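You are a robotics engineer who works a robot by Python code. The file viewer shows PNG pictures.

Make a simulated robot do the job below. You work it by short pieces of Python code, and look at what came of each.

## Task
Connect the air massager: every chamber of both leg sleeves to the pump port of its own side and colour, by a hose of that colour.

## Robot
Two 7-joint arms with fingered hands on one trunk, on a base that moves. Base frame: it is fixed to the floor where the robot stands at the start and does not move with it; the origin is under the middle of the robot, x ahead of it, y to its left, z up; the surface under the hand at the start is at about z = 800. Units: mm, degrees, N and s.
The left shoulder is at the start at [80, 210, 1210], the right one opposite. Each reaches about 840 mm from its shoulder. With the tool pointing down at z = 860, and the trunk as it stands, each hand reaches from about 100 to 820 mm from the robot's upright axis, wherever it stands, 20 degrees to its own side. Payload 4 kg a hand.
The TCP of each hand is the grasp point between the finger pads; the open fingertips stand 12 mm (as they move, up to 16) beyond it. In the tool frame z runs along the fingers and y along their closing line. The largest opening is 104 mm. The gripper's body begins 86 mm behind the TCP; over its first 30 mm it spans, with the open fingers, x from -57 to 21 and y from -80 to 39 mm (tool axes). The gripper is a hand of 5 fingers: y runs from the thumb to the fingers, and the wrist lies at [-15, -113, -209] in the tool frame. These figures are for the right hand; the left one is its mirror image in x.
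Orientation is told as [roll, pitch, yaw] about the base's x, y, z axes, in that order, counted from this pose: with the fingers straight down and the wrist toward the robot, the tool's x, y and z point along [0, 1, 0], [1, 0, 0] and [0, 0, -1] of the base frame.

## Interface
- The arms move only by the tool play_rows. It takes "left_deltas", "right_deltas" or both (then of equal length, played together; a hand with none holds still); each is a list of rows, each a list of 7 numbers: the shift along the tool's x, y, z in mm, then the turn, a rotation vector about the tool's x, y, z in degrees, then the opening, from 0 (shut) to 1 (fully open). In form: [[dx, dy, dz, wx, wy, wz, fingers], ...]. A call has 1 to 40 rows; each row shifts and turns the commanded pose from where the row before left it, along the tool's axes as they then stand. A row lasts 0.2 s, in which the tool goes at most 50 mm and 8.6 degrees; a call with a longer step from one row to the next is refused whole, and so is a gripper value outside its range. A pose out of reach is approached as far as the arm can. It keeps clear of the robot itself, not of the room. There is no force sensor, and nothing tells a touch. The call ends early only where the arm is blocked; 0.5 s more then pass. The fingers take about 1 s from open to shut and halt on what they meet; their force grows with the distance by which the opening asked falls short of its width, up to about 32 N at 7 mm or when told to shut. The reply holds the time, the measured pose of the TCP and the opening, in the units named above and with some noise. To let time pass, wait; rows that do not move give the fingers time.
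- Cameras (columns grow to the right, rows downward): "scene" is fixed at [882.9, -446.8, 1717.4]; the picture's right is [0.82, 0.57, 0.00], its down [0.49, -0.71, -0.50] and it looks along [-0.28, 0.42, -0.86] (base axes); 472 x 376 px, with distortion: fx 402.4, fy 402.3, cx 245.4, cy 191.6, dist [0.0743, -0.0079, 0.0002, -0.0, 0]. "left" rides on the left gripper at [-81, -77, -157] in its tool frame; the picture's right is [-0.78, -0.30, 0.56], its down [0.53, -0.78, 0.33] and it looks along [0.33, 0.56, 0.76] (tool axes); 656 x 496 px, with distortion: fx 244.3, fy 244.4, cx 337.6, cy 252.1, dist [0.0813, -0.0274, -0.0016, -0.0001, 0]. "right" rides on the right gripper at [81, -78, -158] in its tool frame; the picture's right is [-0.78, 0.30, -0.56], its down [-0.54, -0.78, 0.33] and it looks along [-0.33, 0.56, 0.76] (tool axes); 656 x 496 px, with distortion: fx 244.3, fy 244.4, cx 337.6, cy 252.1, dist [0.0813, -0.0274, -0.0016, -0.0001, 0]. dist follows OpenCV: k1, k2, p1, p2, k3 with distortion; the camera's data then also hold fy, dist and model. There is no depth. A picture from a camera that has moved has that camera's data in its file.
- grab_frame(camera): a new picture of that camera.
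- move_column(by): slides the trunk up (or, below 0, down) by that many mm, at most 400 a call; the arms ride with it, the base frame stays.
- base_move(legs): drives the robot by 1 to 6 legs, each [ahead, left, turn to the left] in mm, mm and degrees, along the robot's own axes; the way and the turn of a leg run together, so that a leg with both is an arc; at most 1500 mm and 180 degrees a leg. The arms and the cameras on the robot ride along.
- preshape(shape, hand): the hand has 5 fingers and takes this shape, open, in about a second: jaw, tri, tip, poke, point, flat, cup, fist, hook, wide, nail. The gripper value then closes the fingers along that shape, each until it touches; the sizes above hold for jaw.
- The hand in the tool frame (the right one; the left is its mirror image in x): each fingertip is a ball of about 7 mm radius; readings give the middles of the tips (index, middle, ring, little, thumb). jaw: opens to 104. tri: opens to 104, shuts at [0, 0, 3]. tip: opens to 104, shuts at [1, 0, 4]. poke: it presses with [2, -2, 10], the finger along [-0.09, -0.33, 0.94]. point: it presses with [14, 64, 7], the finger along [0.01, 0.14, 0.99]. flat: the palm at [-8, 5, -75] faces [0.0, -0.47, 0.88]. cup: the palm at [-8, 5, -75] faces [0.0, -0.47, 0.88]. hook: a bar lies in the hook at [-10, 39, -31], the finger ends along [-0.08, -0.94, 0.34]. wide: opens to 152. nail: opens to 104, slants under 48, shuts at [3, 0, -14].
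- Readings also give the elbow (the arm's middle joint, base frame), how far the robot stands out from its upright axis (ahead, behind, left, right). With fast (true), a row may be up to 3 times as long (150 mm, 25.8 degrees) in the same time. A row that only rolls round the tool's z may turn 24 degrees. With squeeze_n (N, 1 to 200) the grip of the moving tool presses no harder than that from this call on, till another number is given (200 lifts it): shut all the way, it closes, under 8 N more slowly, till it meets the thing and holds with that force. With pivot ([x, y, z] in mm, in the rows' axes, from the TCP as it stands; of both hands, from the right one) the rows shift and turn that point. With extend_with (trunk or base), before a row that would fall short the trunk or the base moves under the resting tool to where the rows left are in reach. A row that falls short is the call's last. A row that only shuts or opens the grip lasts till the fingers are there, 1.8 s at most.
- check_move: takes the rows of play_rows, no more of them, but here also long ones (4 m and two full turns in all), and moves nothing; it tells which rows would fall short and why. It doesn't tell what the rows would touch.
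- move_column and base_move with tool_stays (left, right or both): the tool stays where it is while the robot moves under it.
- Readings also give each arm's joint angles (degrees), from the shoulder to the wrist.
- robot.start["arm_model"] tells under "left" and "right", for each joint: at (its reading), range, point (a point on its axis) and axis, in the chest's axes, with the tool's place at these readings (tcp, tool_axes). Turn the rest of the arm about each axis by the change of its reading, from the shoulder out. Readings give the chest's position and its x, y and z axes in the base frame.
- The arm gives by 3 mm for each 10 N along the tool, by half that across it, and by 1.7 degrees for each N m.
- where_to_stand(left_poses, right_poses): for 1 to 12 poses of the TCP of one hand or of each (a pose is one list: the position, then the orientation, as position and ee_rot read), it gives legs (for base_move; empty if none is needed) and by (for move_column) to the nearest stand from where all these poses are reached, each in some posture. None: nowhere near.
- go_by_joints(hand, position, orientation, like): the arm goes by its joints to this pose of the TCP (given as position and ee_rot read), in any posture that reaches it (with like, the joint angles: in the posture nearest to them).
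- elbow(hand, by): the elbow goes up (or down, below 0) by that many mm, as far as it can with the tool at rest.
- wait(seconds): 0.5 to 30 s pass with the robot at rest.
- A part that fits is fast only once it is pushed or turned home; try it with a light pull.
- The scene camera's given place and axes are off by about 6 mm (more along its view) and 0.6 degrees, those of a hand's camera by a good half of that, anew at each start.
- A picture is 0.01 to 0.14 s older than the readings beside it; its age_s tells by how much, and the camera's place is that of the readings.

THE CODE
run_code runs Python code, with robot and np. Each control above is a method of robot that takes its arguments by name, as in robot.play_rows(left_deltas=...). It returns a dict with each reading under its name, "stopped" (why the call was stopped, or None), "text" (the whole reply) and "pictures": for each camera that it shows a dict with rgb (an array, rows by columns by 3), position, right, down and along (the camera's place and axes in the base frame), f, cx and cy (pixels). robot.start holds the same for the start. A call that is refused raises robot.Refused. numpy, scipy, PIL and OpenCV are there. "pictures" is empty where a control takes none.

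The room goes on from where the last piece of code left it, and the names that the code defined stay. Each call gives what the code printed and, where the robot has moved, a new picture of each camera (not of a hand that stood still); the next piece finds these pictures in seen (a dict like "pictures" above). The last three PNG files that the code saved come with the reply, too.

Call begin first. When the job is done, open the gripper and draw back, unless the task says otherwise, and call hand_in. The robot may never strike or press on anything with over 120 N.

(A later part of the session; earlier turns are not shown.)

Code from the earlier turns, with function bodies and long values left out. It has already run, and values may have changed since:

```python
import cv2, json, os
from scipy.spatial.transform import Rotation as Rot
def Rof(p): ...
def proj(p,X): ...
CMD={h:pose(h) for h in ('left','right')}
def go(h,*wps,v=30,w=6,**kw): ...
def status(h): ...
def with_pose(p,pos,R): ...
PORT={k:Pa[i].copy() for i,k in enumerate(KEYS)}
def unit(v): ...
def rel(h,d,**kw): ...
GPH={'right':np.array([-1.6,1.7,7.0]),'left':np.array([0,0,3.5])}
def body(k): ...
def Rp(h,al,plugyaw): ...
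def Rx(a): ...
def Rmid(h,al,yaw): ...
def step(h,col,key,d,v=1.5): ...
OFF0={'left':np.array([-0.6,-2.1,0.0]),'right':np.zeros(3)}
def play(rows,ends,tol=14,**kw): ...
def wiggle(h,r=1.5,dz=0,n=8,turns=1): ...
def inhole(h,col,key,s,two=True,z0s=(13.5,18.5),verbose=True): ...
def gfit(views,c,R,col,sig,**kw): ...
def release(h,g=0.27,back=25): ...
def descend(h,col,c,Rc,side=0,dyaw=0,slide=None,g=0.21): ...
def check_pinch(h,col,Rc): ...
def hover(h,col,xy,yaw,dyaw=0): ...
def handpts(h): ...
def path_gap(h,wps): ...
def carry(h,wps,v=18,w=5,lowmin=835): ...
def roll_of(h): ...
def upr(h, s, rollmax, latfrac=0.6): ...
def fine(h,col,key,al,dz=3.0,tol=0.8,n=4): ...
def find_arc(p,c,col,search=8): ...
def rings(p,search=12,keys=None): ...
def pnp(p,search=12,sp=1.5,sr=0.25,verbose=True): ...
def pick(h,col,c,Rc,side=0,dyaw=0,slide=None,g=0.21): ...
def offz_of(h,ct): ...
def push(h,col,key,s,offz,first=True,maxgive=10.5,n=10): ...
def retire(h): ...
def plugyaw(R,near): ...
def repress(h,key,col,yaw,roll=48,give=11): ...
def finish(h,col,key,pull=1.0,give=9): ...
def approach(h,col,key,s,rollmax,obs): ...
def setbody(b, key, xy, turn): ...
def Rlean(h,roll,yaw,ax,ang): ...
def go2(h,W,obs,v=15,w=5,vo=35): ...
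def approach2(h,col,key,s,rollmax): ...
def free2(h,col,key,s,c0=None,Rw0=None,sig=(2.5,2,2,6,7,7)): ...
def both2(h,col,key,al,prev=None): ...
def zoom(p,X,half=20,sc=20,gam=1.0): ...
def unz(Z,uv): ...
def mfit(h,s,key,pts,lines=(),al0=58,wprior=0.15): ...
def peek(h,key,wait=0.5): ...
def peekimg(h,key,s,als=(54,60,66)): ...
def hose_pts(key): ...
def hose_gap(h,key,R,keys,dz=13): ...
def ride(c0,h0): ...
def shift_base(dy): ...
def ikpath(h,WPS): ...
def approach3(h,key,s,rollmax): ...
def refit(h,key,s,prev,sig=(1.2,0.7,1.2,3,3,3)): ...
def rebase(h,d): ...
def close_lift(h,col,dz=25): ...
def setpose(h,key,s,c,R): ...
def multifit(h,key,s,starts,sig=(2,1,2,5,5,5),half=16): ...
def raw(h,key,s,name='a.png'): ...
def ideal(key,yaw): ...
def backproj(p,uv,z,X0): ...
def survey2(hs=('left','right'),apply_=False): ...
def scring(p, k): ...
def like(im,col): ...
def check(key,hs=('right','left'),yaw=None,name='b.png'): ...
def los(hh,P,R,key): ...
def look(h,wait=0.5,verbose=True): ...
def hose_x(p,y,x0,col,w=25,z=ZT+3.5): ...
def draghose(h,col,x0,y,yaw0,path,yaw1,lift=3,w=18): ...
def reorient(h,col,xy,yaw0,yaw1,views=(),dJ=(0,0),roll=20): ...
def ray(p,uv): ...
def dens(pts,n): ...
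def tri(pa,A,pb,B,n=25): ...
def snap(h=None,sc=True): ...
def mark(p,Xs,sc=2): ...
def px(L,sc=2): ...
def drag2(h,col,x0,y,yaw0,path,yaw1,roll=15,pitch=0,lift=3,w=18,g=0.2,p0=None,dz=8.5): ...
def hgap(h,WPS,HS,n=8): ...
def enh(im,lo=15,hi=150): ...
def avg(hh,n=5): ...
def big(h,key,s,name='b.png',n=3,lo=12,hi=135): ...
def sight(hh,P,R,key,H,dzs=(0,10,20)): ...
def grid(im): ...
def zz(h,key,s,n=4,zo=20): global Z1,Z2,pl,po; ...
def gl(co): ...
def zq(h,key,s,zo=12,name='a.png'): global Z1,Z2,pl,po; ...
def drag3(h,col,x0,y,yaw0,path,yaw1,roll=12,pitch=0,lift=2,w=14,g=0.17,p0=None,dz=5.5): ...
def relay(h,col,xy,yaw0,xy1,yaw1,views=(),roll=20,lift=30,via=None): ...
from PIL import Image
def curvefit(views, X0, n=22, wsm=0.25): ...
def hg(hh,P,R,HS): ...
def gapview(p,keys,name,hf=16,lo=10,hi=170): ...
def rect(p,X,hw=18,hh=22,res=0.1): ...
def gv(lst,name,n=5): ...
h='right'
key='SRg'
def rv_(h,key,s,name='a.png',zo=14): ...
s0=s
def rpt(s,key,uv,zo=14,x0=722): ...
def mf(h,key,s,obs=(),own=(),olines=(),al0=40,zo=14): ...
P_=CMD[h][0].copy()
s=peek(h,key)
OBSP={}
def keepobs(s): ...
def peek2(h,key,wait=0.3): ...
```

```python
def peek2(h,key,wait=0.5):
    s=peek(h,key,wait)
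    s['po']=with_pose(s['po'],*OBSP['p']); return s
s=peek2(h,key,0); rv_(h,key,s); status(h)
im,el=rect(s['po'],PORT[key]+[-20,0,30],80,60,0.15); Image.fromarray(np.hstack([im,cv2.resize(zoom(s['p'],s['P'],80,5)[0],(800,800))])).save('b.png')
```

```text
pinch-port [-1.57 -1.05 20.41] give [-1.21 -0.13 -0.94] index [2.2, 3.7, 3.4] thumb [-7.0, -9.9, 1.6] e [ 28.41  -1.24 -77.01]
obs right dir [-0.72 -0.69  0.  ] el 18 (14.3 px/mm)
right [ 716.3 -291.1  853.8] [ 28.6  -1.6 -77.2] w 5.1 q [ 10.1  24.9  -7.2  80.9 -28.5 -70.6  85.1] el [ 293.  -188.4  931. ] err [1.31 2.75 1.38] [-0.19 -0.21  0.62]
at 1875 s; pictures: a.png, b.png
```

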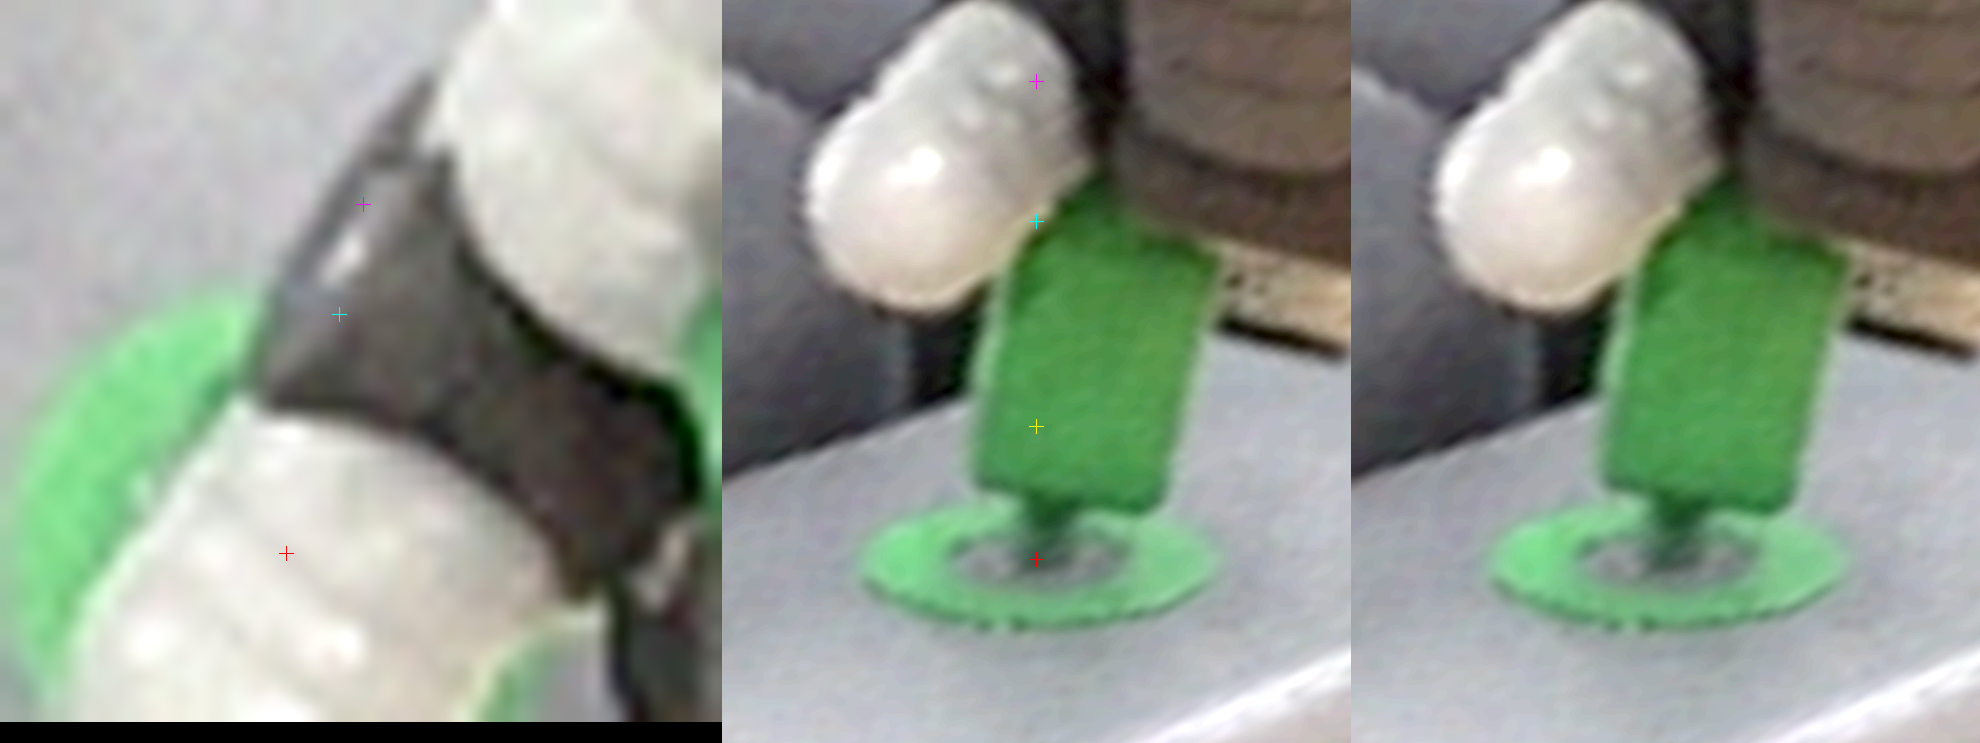

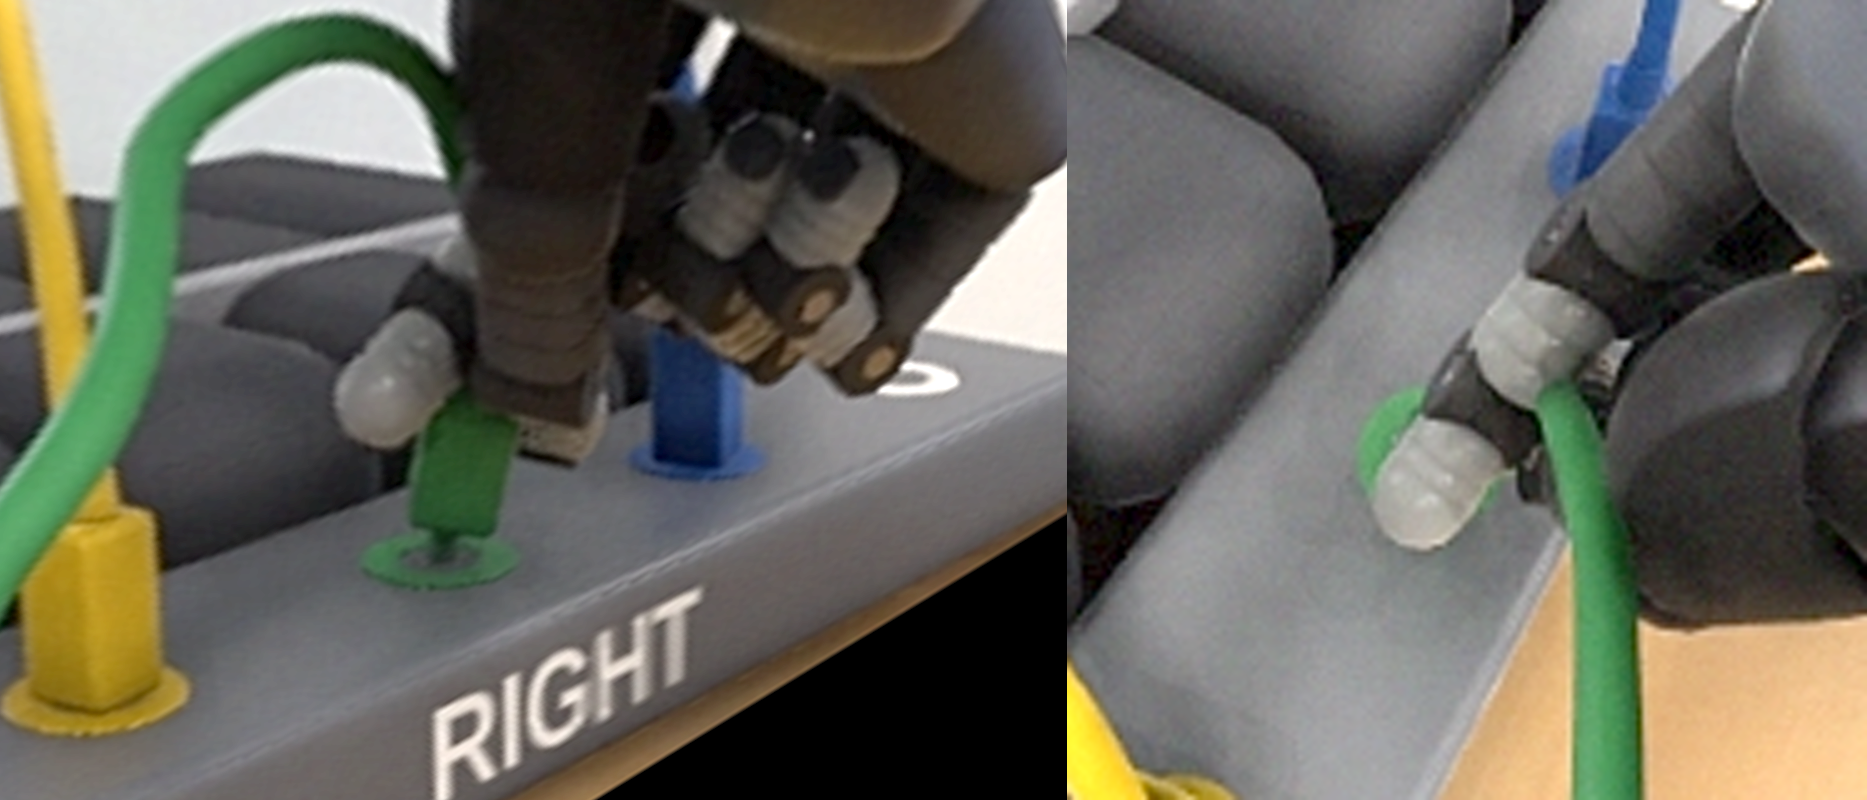

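```python
rel(h,[2.7,2.6,-0.5],v=2); rel(h,[0,0,-2.5],v=2)
s=peek2(h,key); rv_(h,key,s)
im,el=rect(s['po'],PORT[key]+[-20,0,30],80,60,0.15); Image.fromarray(np.hstack([im,cv2.resize(zoom(s['p'],s['P'],80,5)[0],(800,800))])).save('b.png')
```

```text
pinch-port [-0.02  0.04 19.06] give [-2.37 -1.62  0.71] index [6.0, -18.9, -8.1] thumb [-9.7, 11.5, -8.2] e [ 28.48  -1.43 -77.  ]
obs right dir [-0.72 -0.69  0.  ] el 18 (14.3 px/mm)
at 1877 s; pictures: scene, right, a.png, b.png
```

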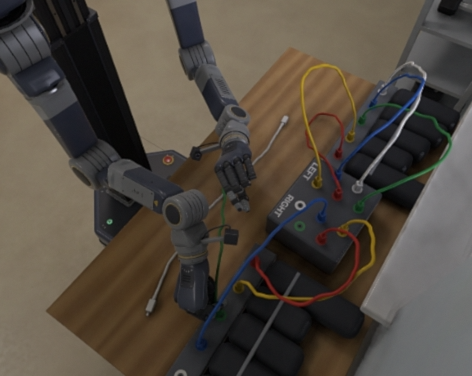

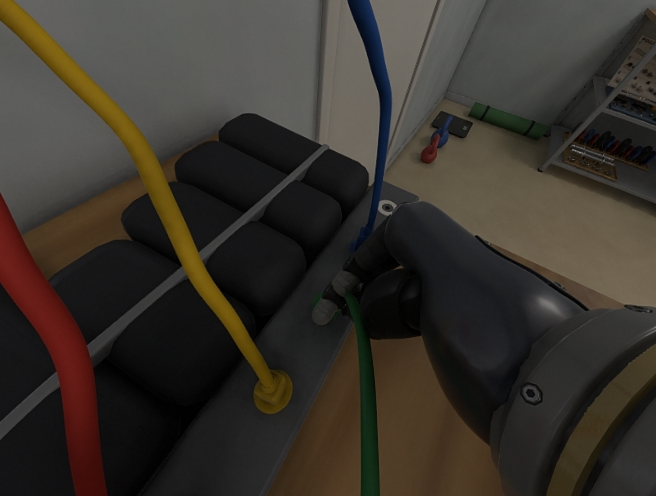

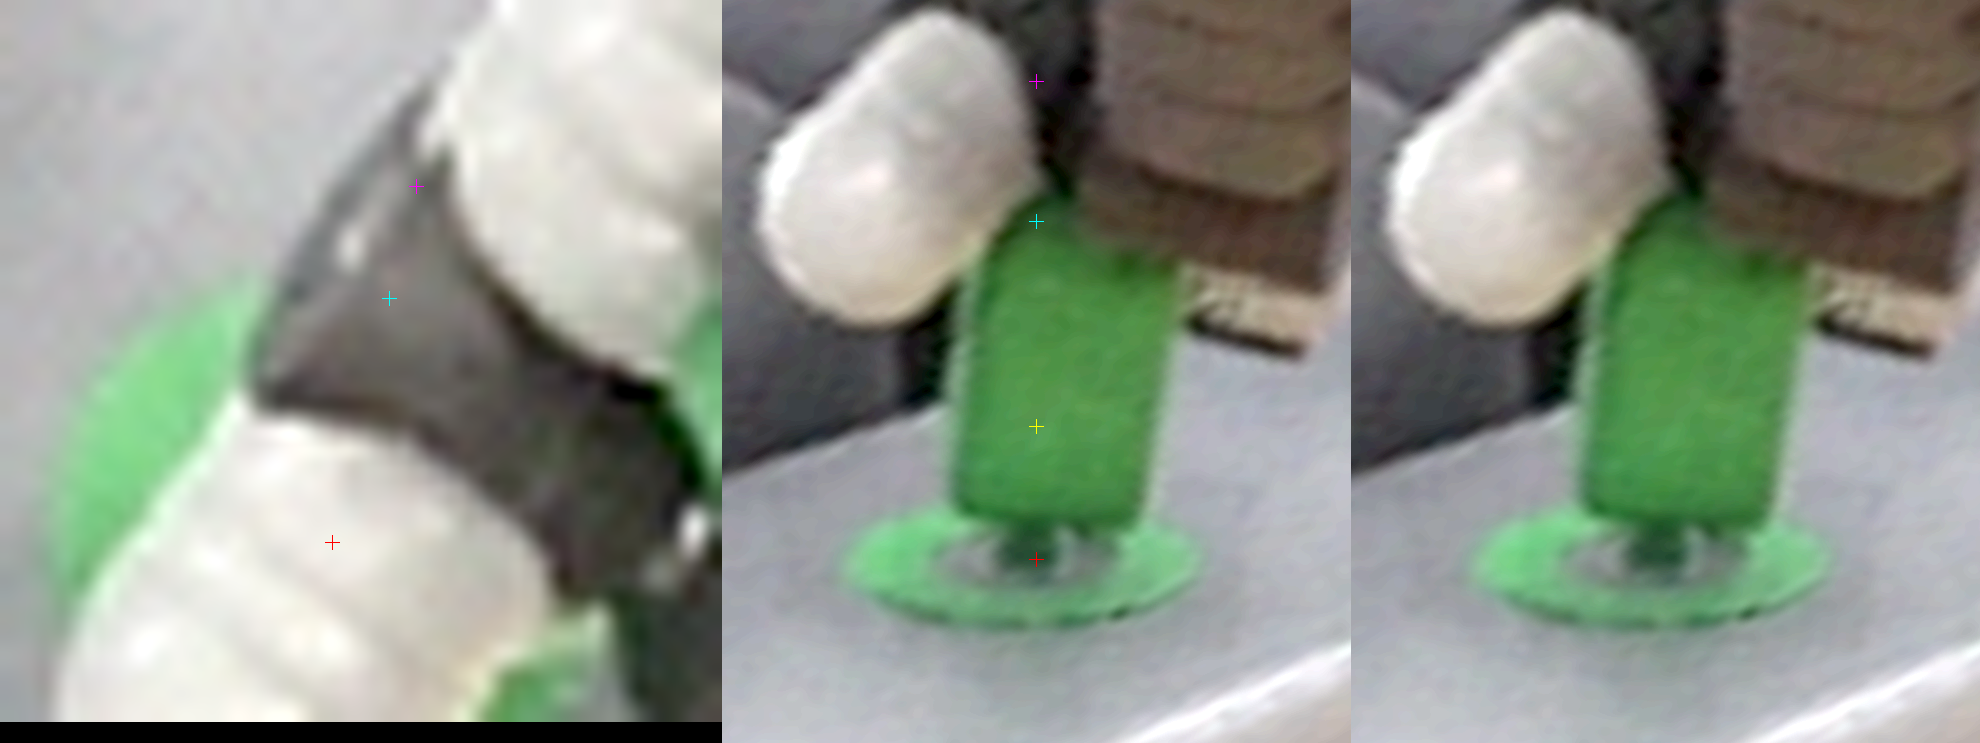

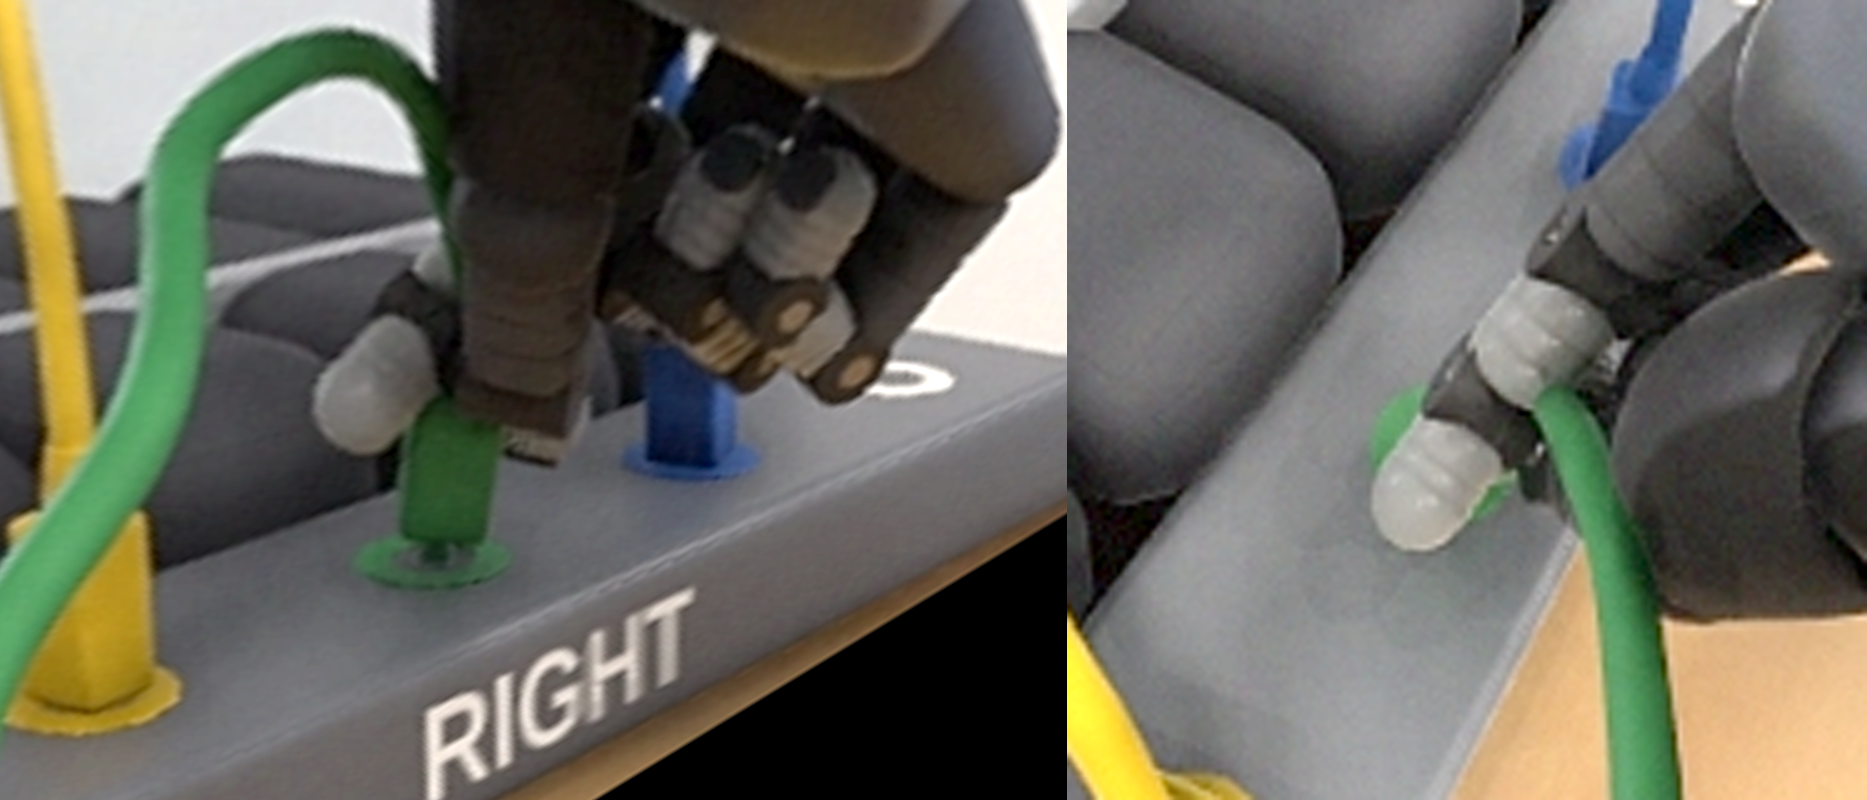

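```python
def pivot(h,Xp,rv,d=(0,0,0),v=2,w=1.2):
    dR=Rot.from_rotvec(np.radians(rv)).as_matrix(); Xc=np.array(Xp)-OFF0[h]
    return go(h,(Xc+dR@(CMD[h][0]-Xc)+np.array(d),dR@CMD[h][1]),v=v,w=w)
for k in PORT:
    if k[:2]=='SR': PORT[k][:2]+=np.array([0.72,0.69])*1.0
pivot(h,PORT[key],4.5*np.array([-0.69,0.72,0]),d=(-2.0,-1.4,0))
s=peek2(h,key); rv_(h,key,s)
im,el=rect(s['po'],PORT[key]+[-20,0,30],80,60,0.15); Image.fromarray(np.hstack([im,cv2.resize(zoom(s['p'],s['P'],80,5)[0],(800,800))])).save('b.png')
```

```text
pinch-port [ 0.31  0.41 19.13] give [-0.42 -0.15  0.96] index [6.0, -18.9, -8.1] thumb [-8.9, 11.2, -7.1] e [ 25.23  -3.76 -77.01]
obs right dir [-0.72 -0.69  0.  ] el 18 (14.3 px/mm)
at 1879 s; pictures: scene, right, a.png, b.png
```

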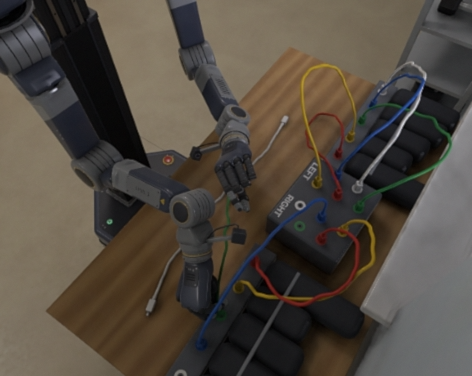

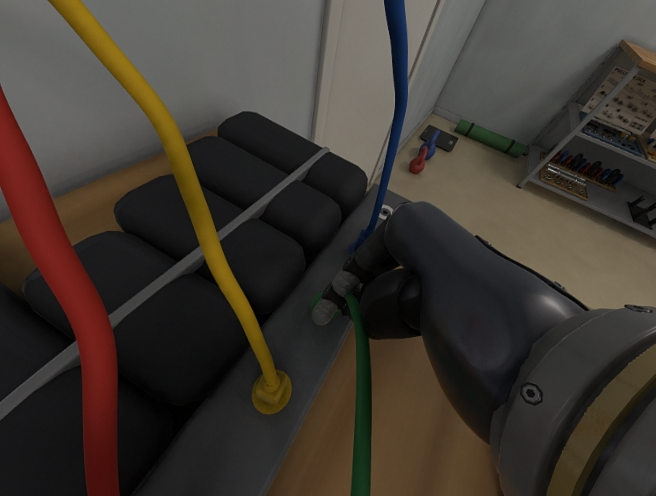

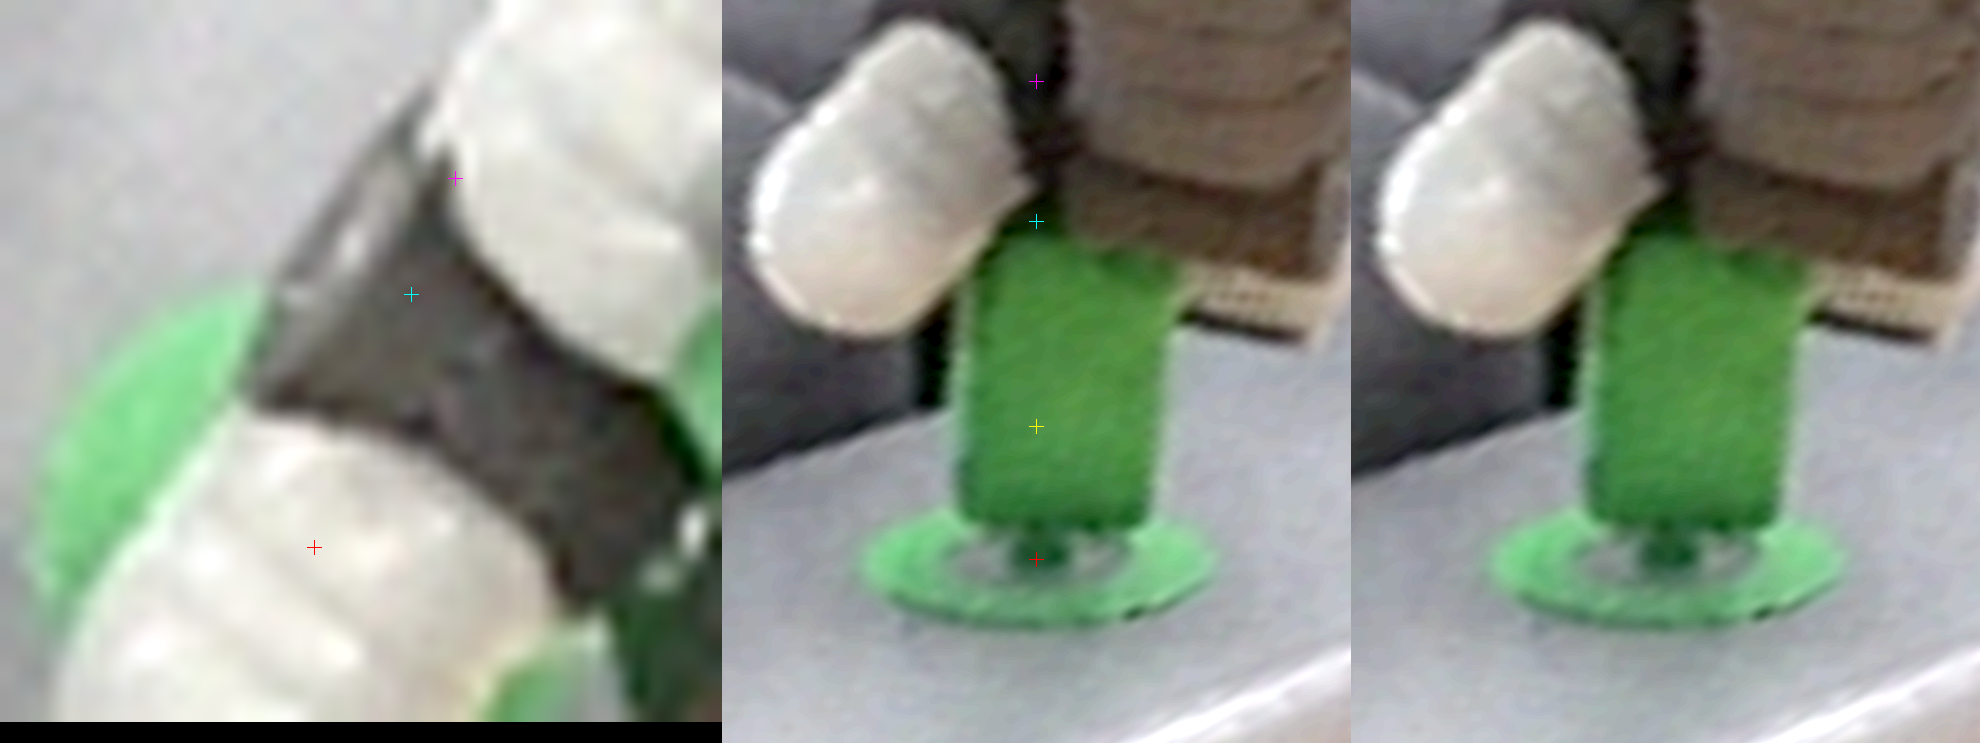

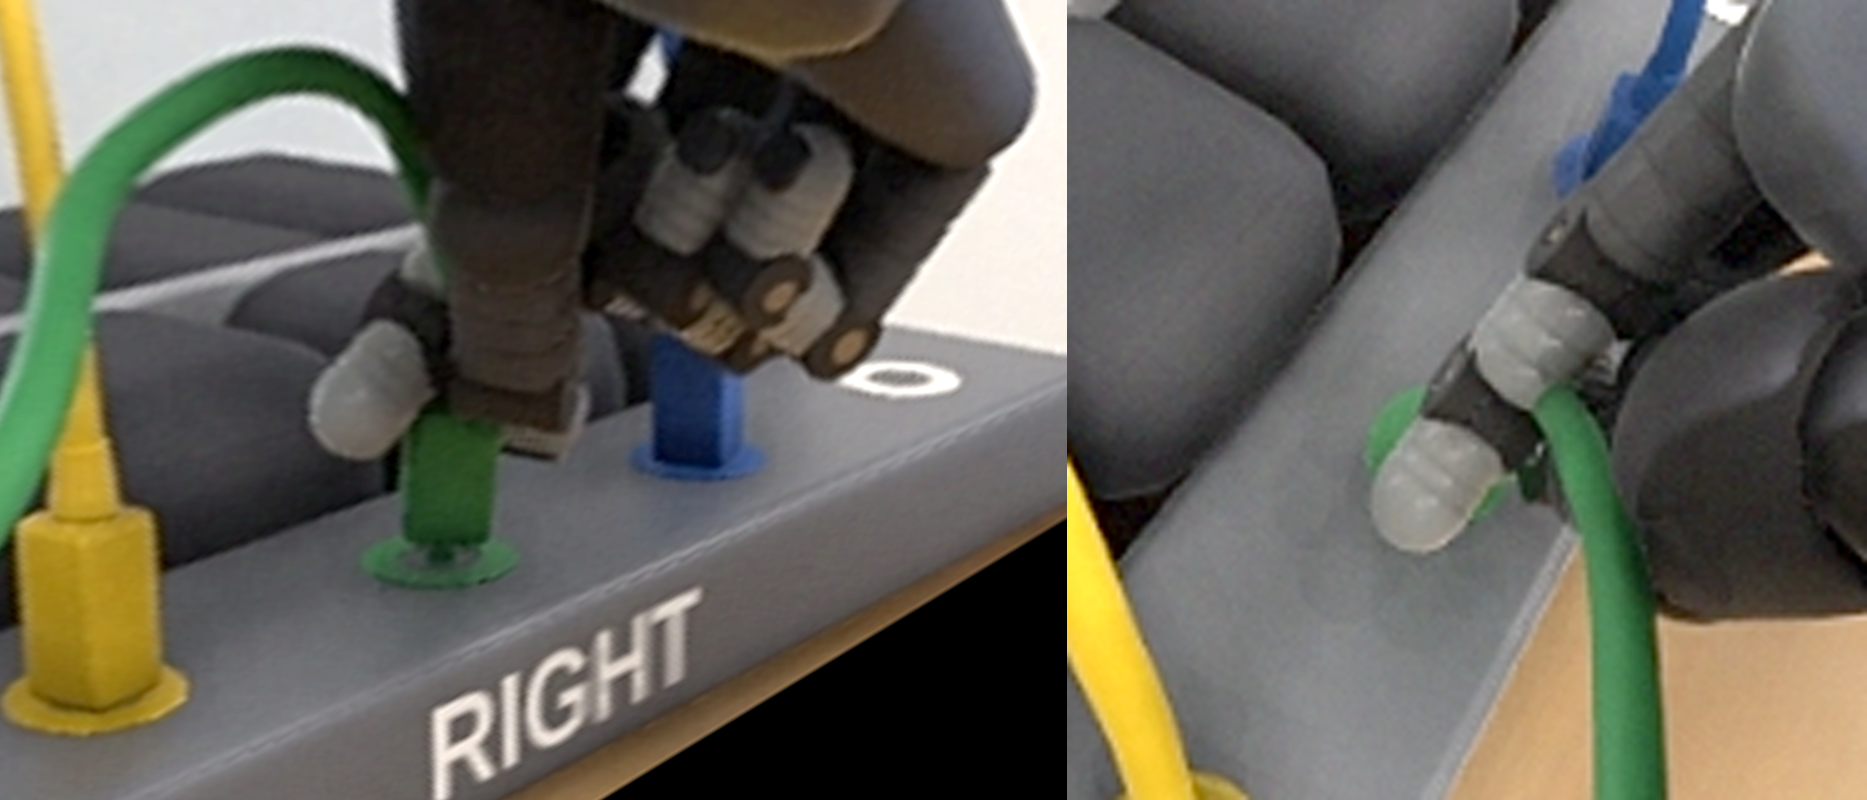

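```python
rel(h,[0.5,0.5,-3.5],v=1.5)
s=peek2(h,key); rv_(h,key,s)
```

```text
pinch-port [ 1.32  1.6  19.08] give [0.1  0.56 4.4 ] index [6.3, -19.8, -8.5] thumb [-9.2, 10.6, -7.0] e [ 25.17  -3.99 -77.01]
obs right dir [-0.72 -0.69  0.  ] el 18 (14.3 px/mm)
at 1881 s; pictures: scene, a.png
```

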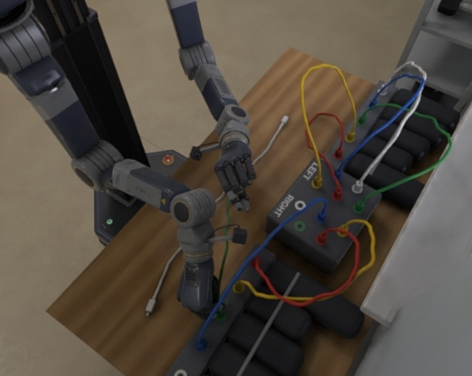

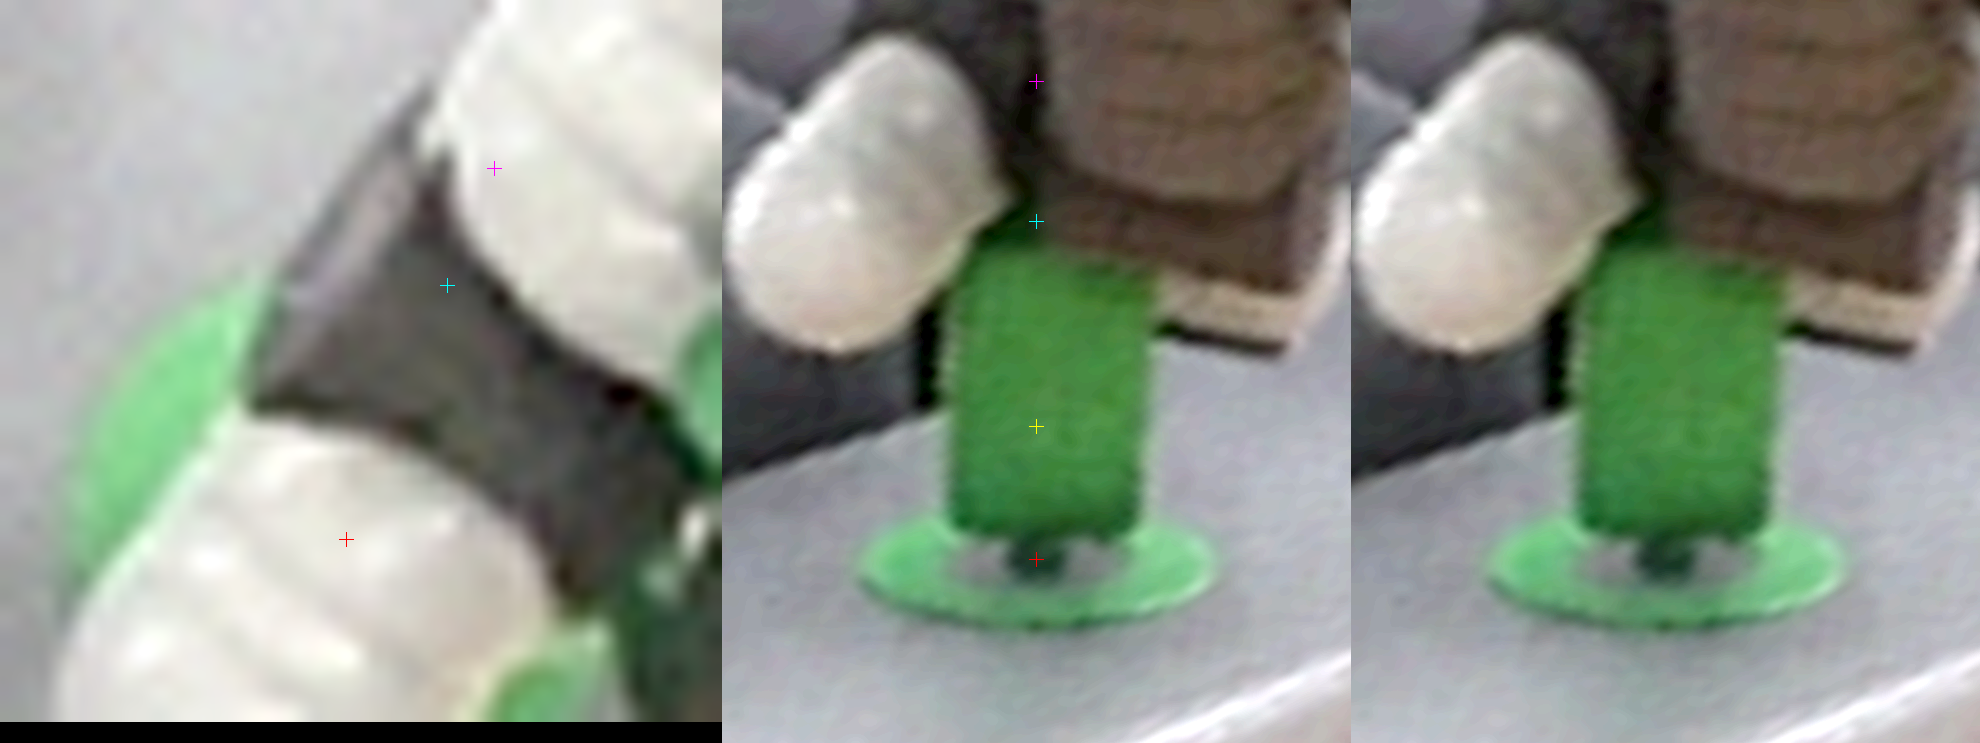

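```python
rel(h,[0,0,-3],v=1.5); s=peek2(h,key); z1=(s['P']+s['Rt']@GPH[h]-PORT[key])[2]
if z1>17: rel(h,[0,0,-2],v=1.5); s=peek2(h,key)
rv_(h,key,s)
```

```text
pinch-port [ 1.07  1.16 17.17] give [-0.13  0.09  5.5 ] index [5.7, -19.3, -8.9] thumb [-9.2, 10.6, -7.0] e [ 25.04  -3.64 -77.07]
pinch-port [ 1.47  1.11 17.06] give [0.27 0.04 7.39] index [5.7, -19.3, -8.9] thumb [-9.2, 10.6, -7.0] e [ 25.04  -3.64 -77.04]
obs right dir [-0.72 -0.69  0.  ] el 18 (14.3 px/mm)
at 1883 s; pictures: scene, a.png
```

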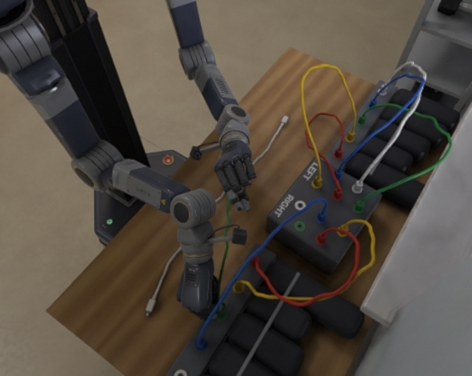

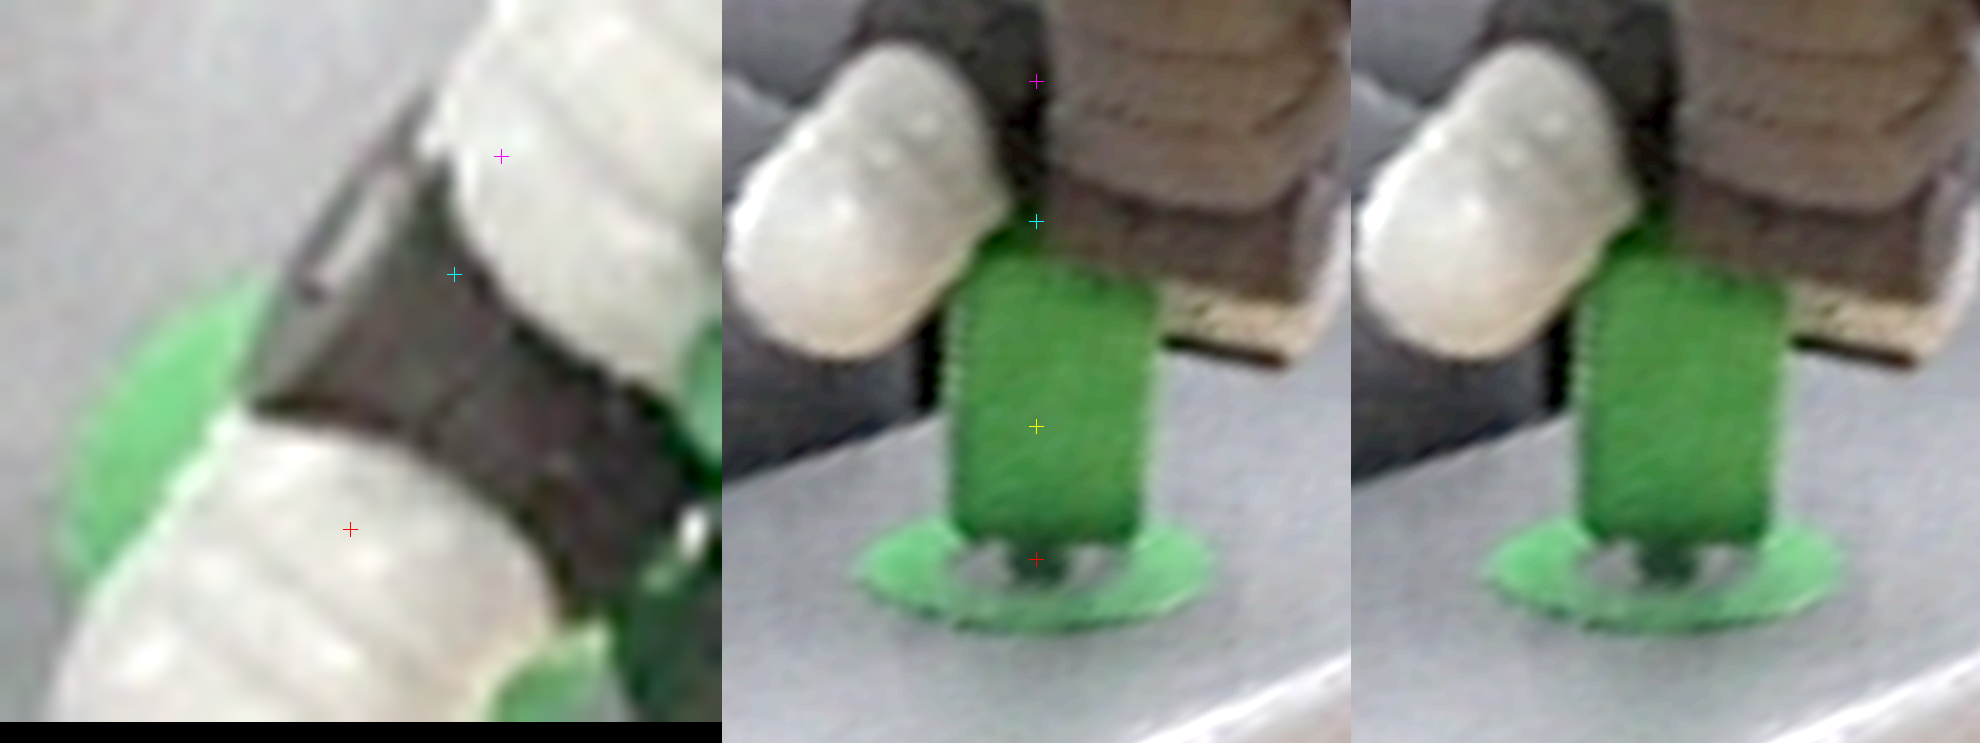

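```python
rel(h,[0.3,0.3,-2.2],v=1.5); s=peek2(h,key)
rv_(h,key,s)
```

```text
pinch-port [ 1.43  1.45 16.86] give [-0.08  0.08  9.39] index [5.7, -19.3, -8.9] thumb [-9.2, 10.6, -7.0] e [ 25.11  -3.71 -77.06]
obs right dir [-0.72 -0.69  0.  ] el 18 (14.3 px/mm)
at 1884 s; pictures: scene, a.png
```

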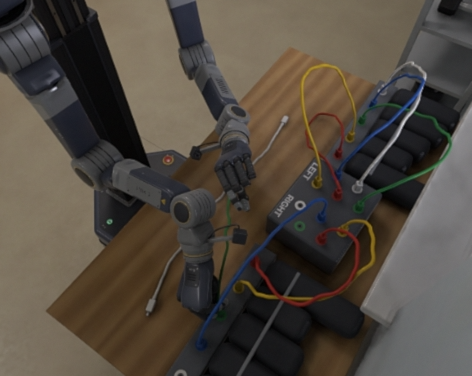

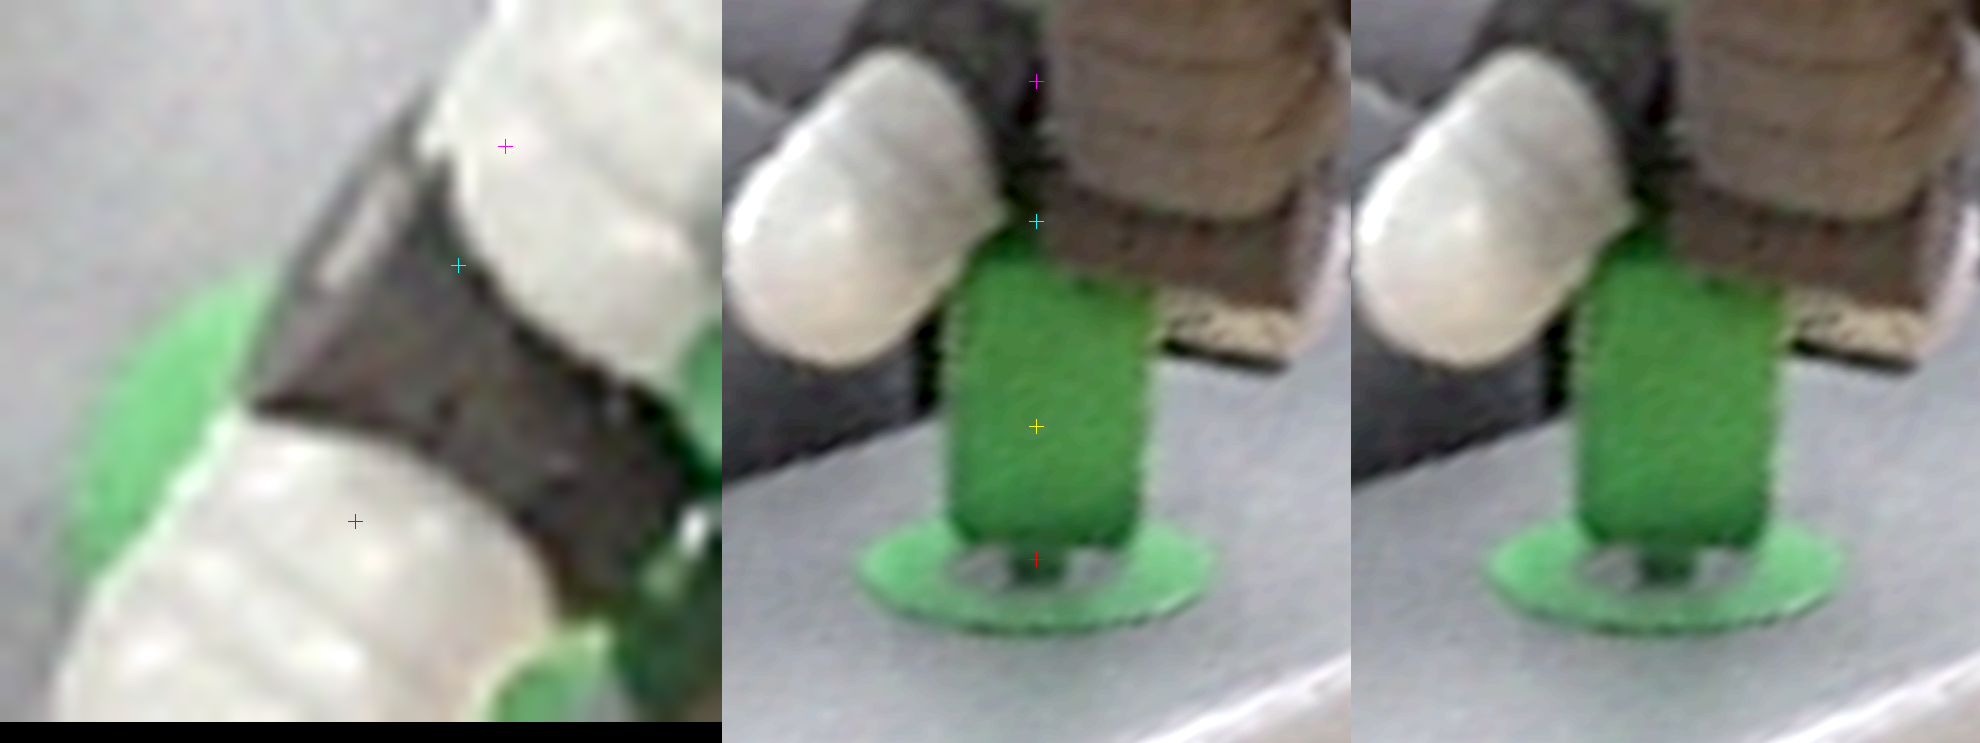

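```python
wiggle(h,1.3); s=peek2(h,key)
rv_(h,key,s)
```

```text
pinch-port [ 1.16  2.55 17.52] give [-0.36  1.2  10.04] index [5.7, -19.3, -8.9] thumb [-8.9, 11.8, -8.1] e [ 25.2   -3.91 -77.14]
obs right dir [-0.72 -0.69  0.  ] el 18 (14.3 px/mm)
at 1886 s; pictures: scene, a.png
```

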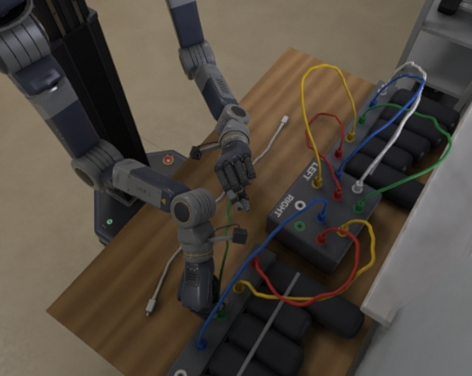

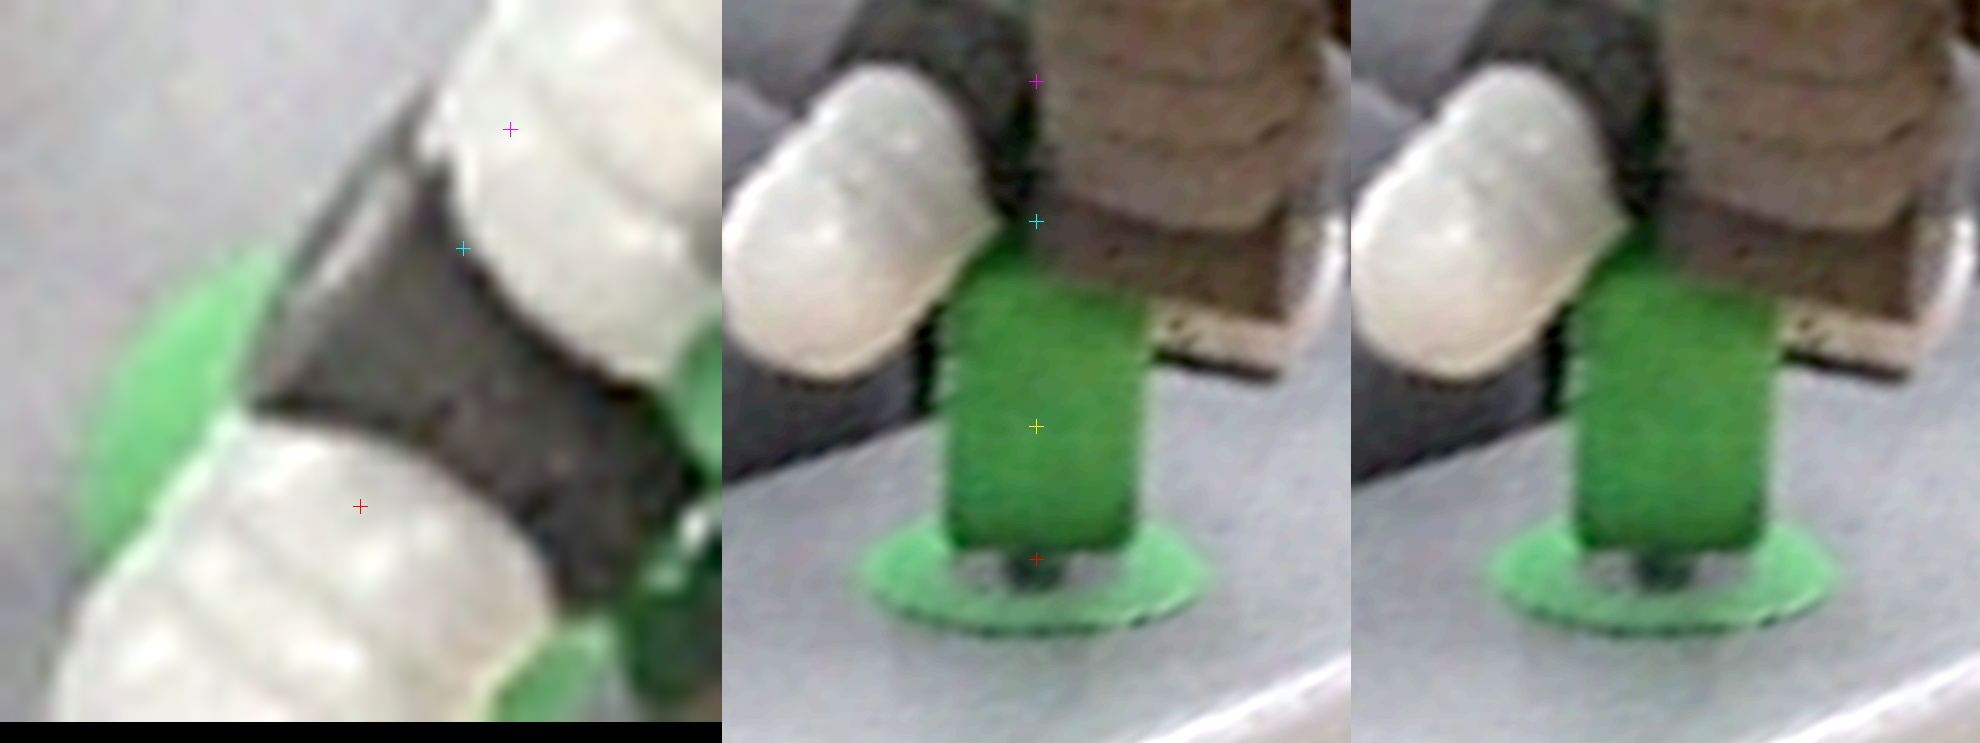

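```python
rel(h,[0,0,5],v=3); rel(h,[0.9,-2.2,0],v=1.5); s=peek2(h,key)
rel(h,[0,0,-4],v=1.5); s=peek2(h,key)
rv_(h,key,s)
```

```text
pinch-port [ 1.97  0.78 16.84] give [-0.43  1.59  4.38] index [5.7, -19.3, -8.9] thumb [-10.1, 10.7, -7.0] e [ 25.    -3.52 -76.99]
pinch-port [ 1.65  0.54 16.82] give [-0.77  1.36  8.35] index [5.7, -19.3, -8.9] thumb [-8.6, 10.5, -6.9] e [ 25.2   -3.71 -76.97]
obs right dir [-0.72 -0.69  0.  ] el 18 (14.3 px/mm)
at 1889 s; pictures: scene, a.png
```

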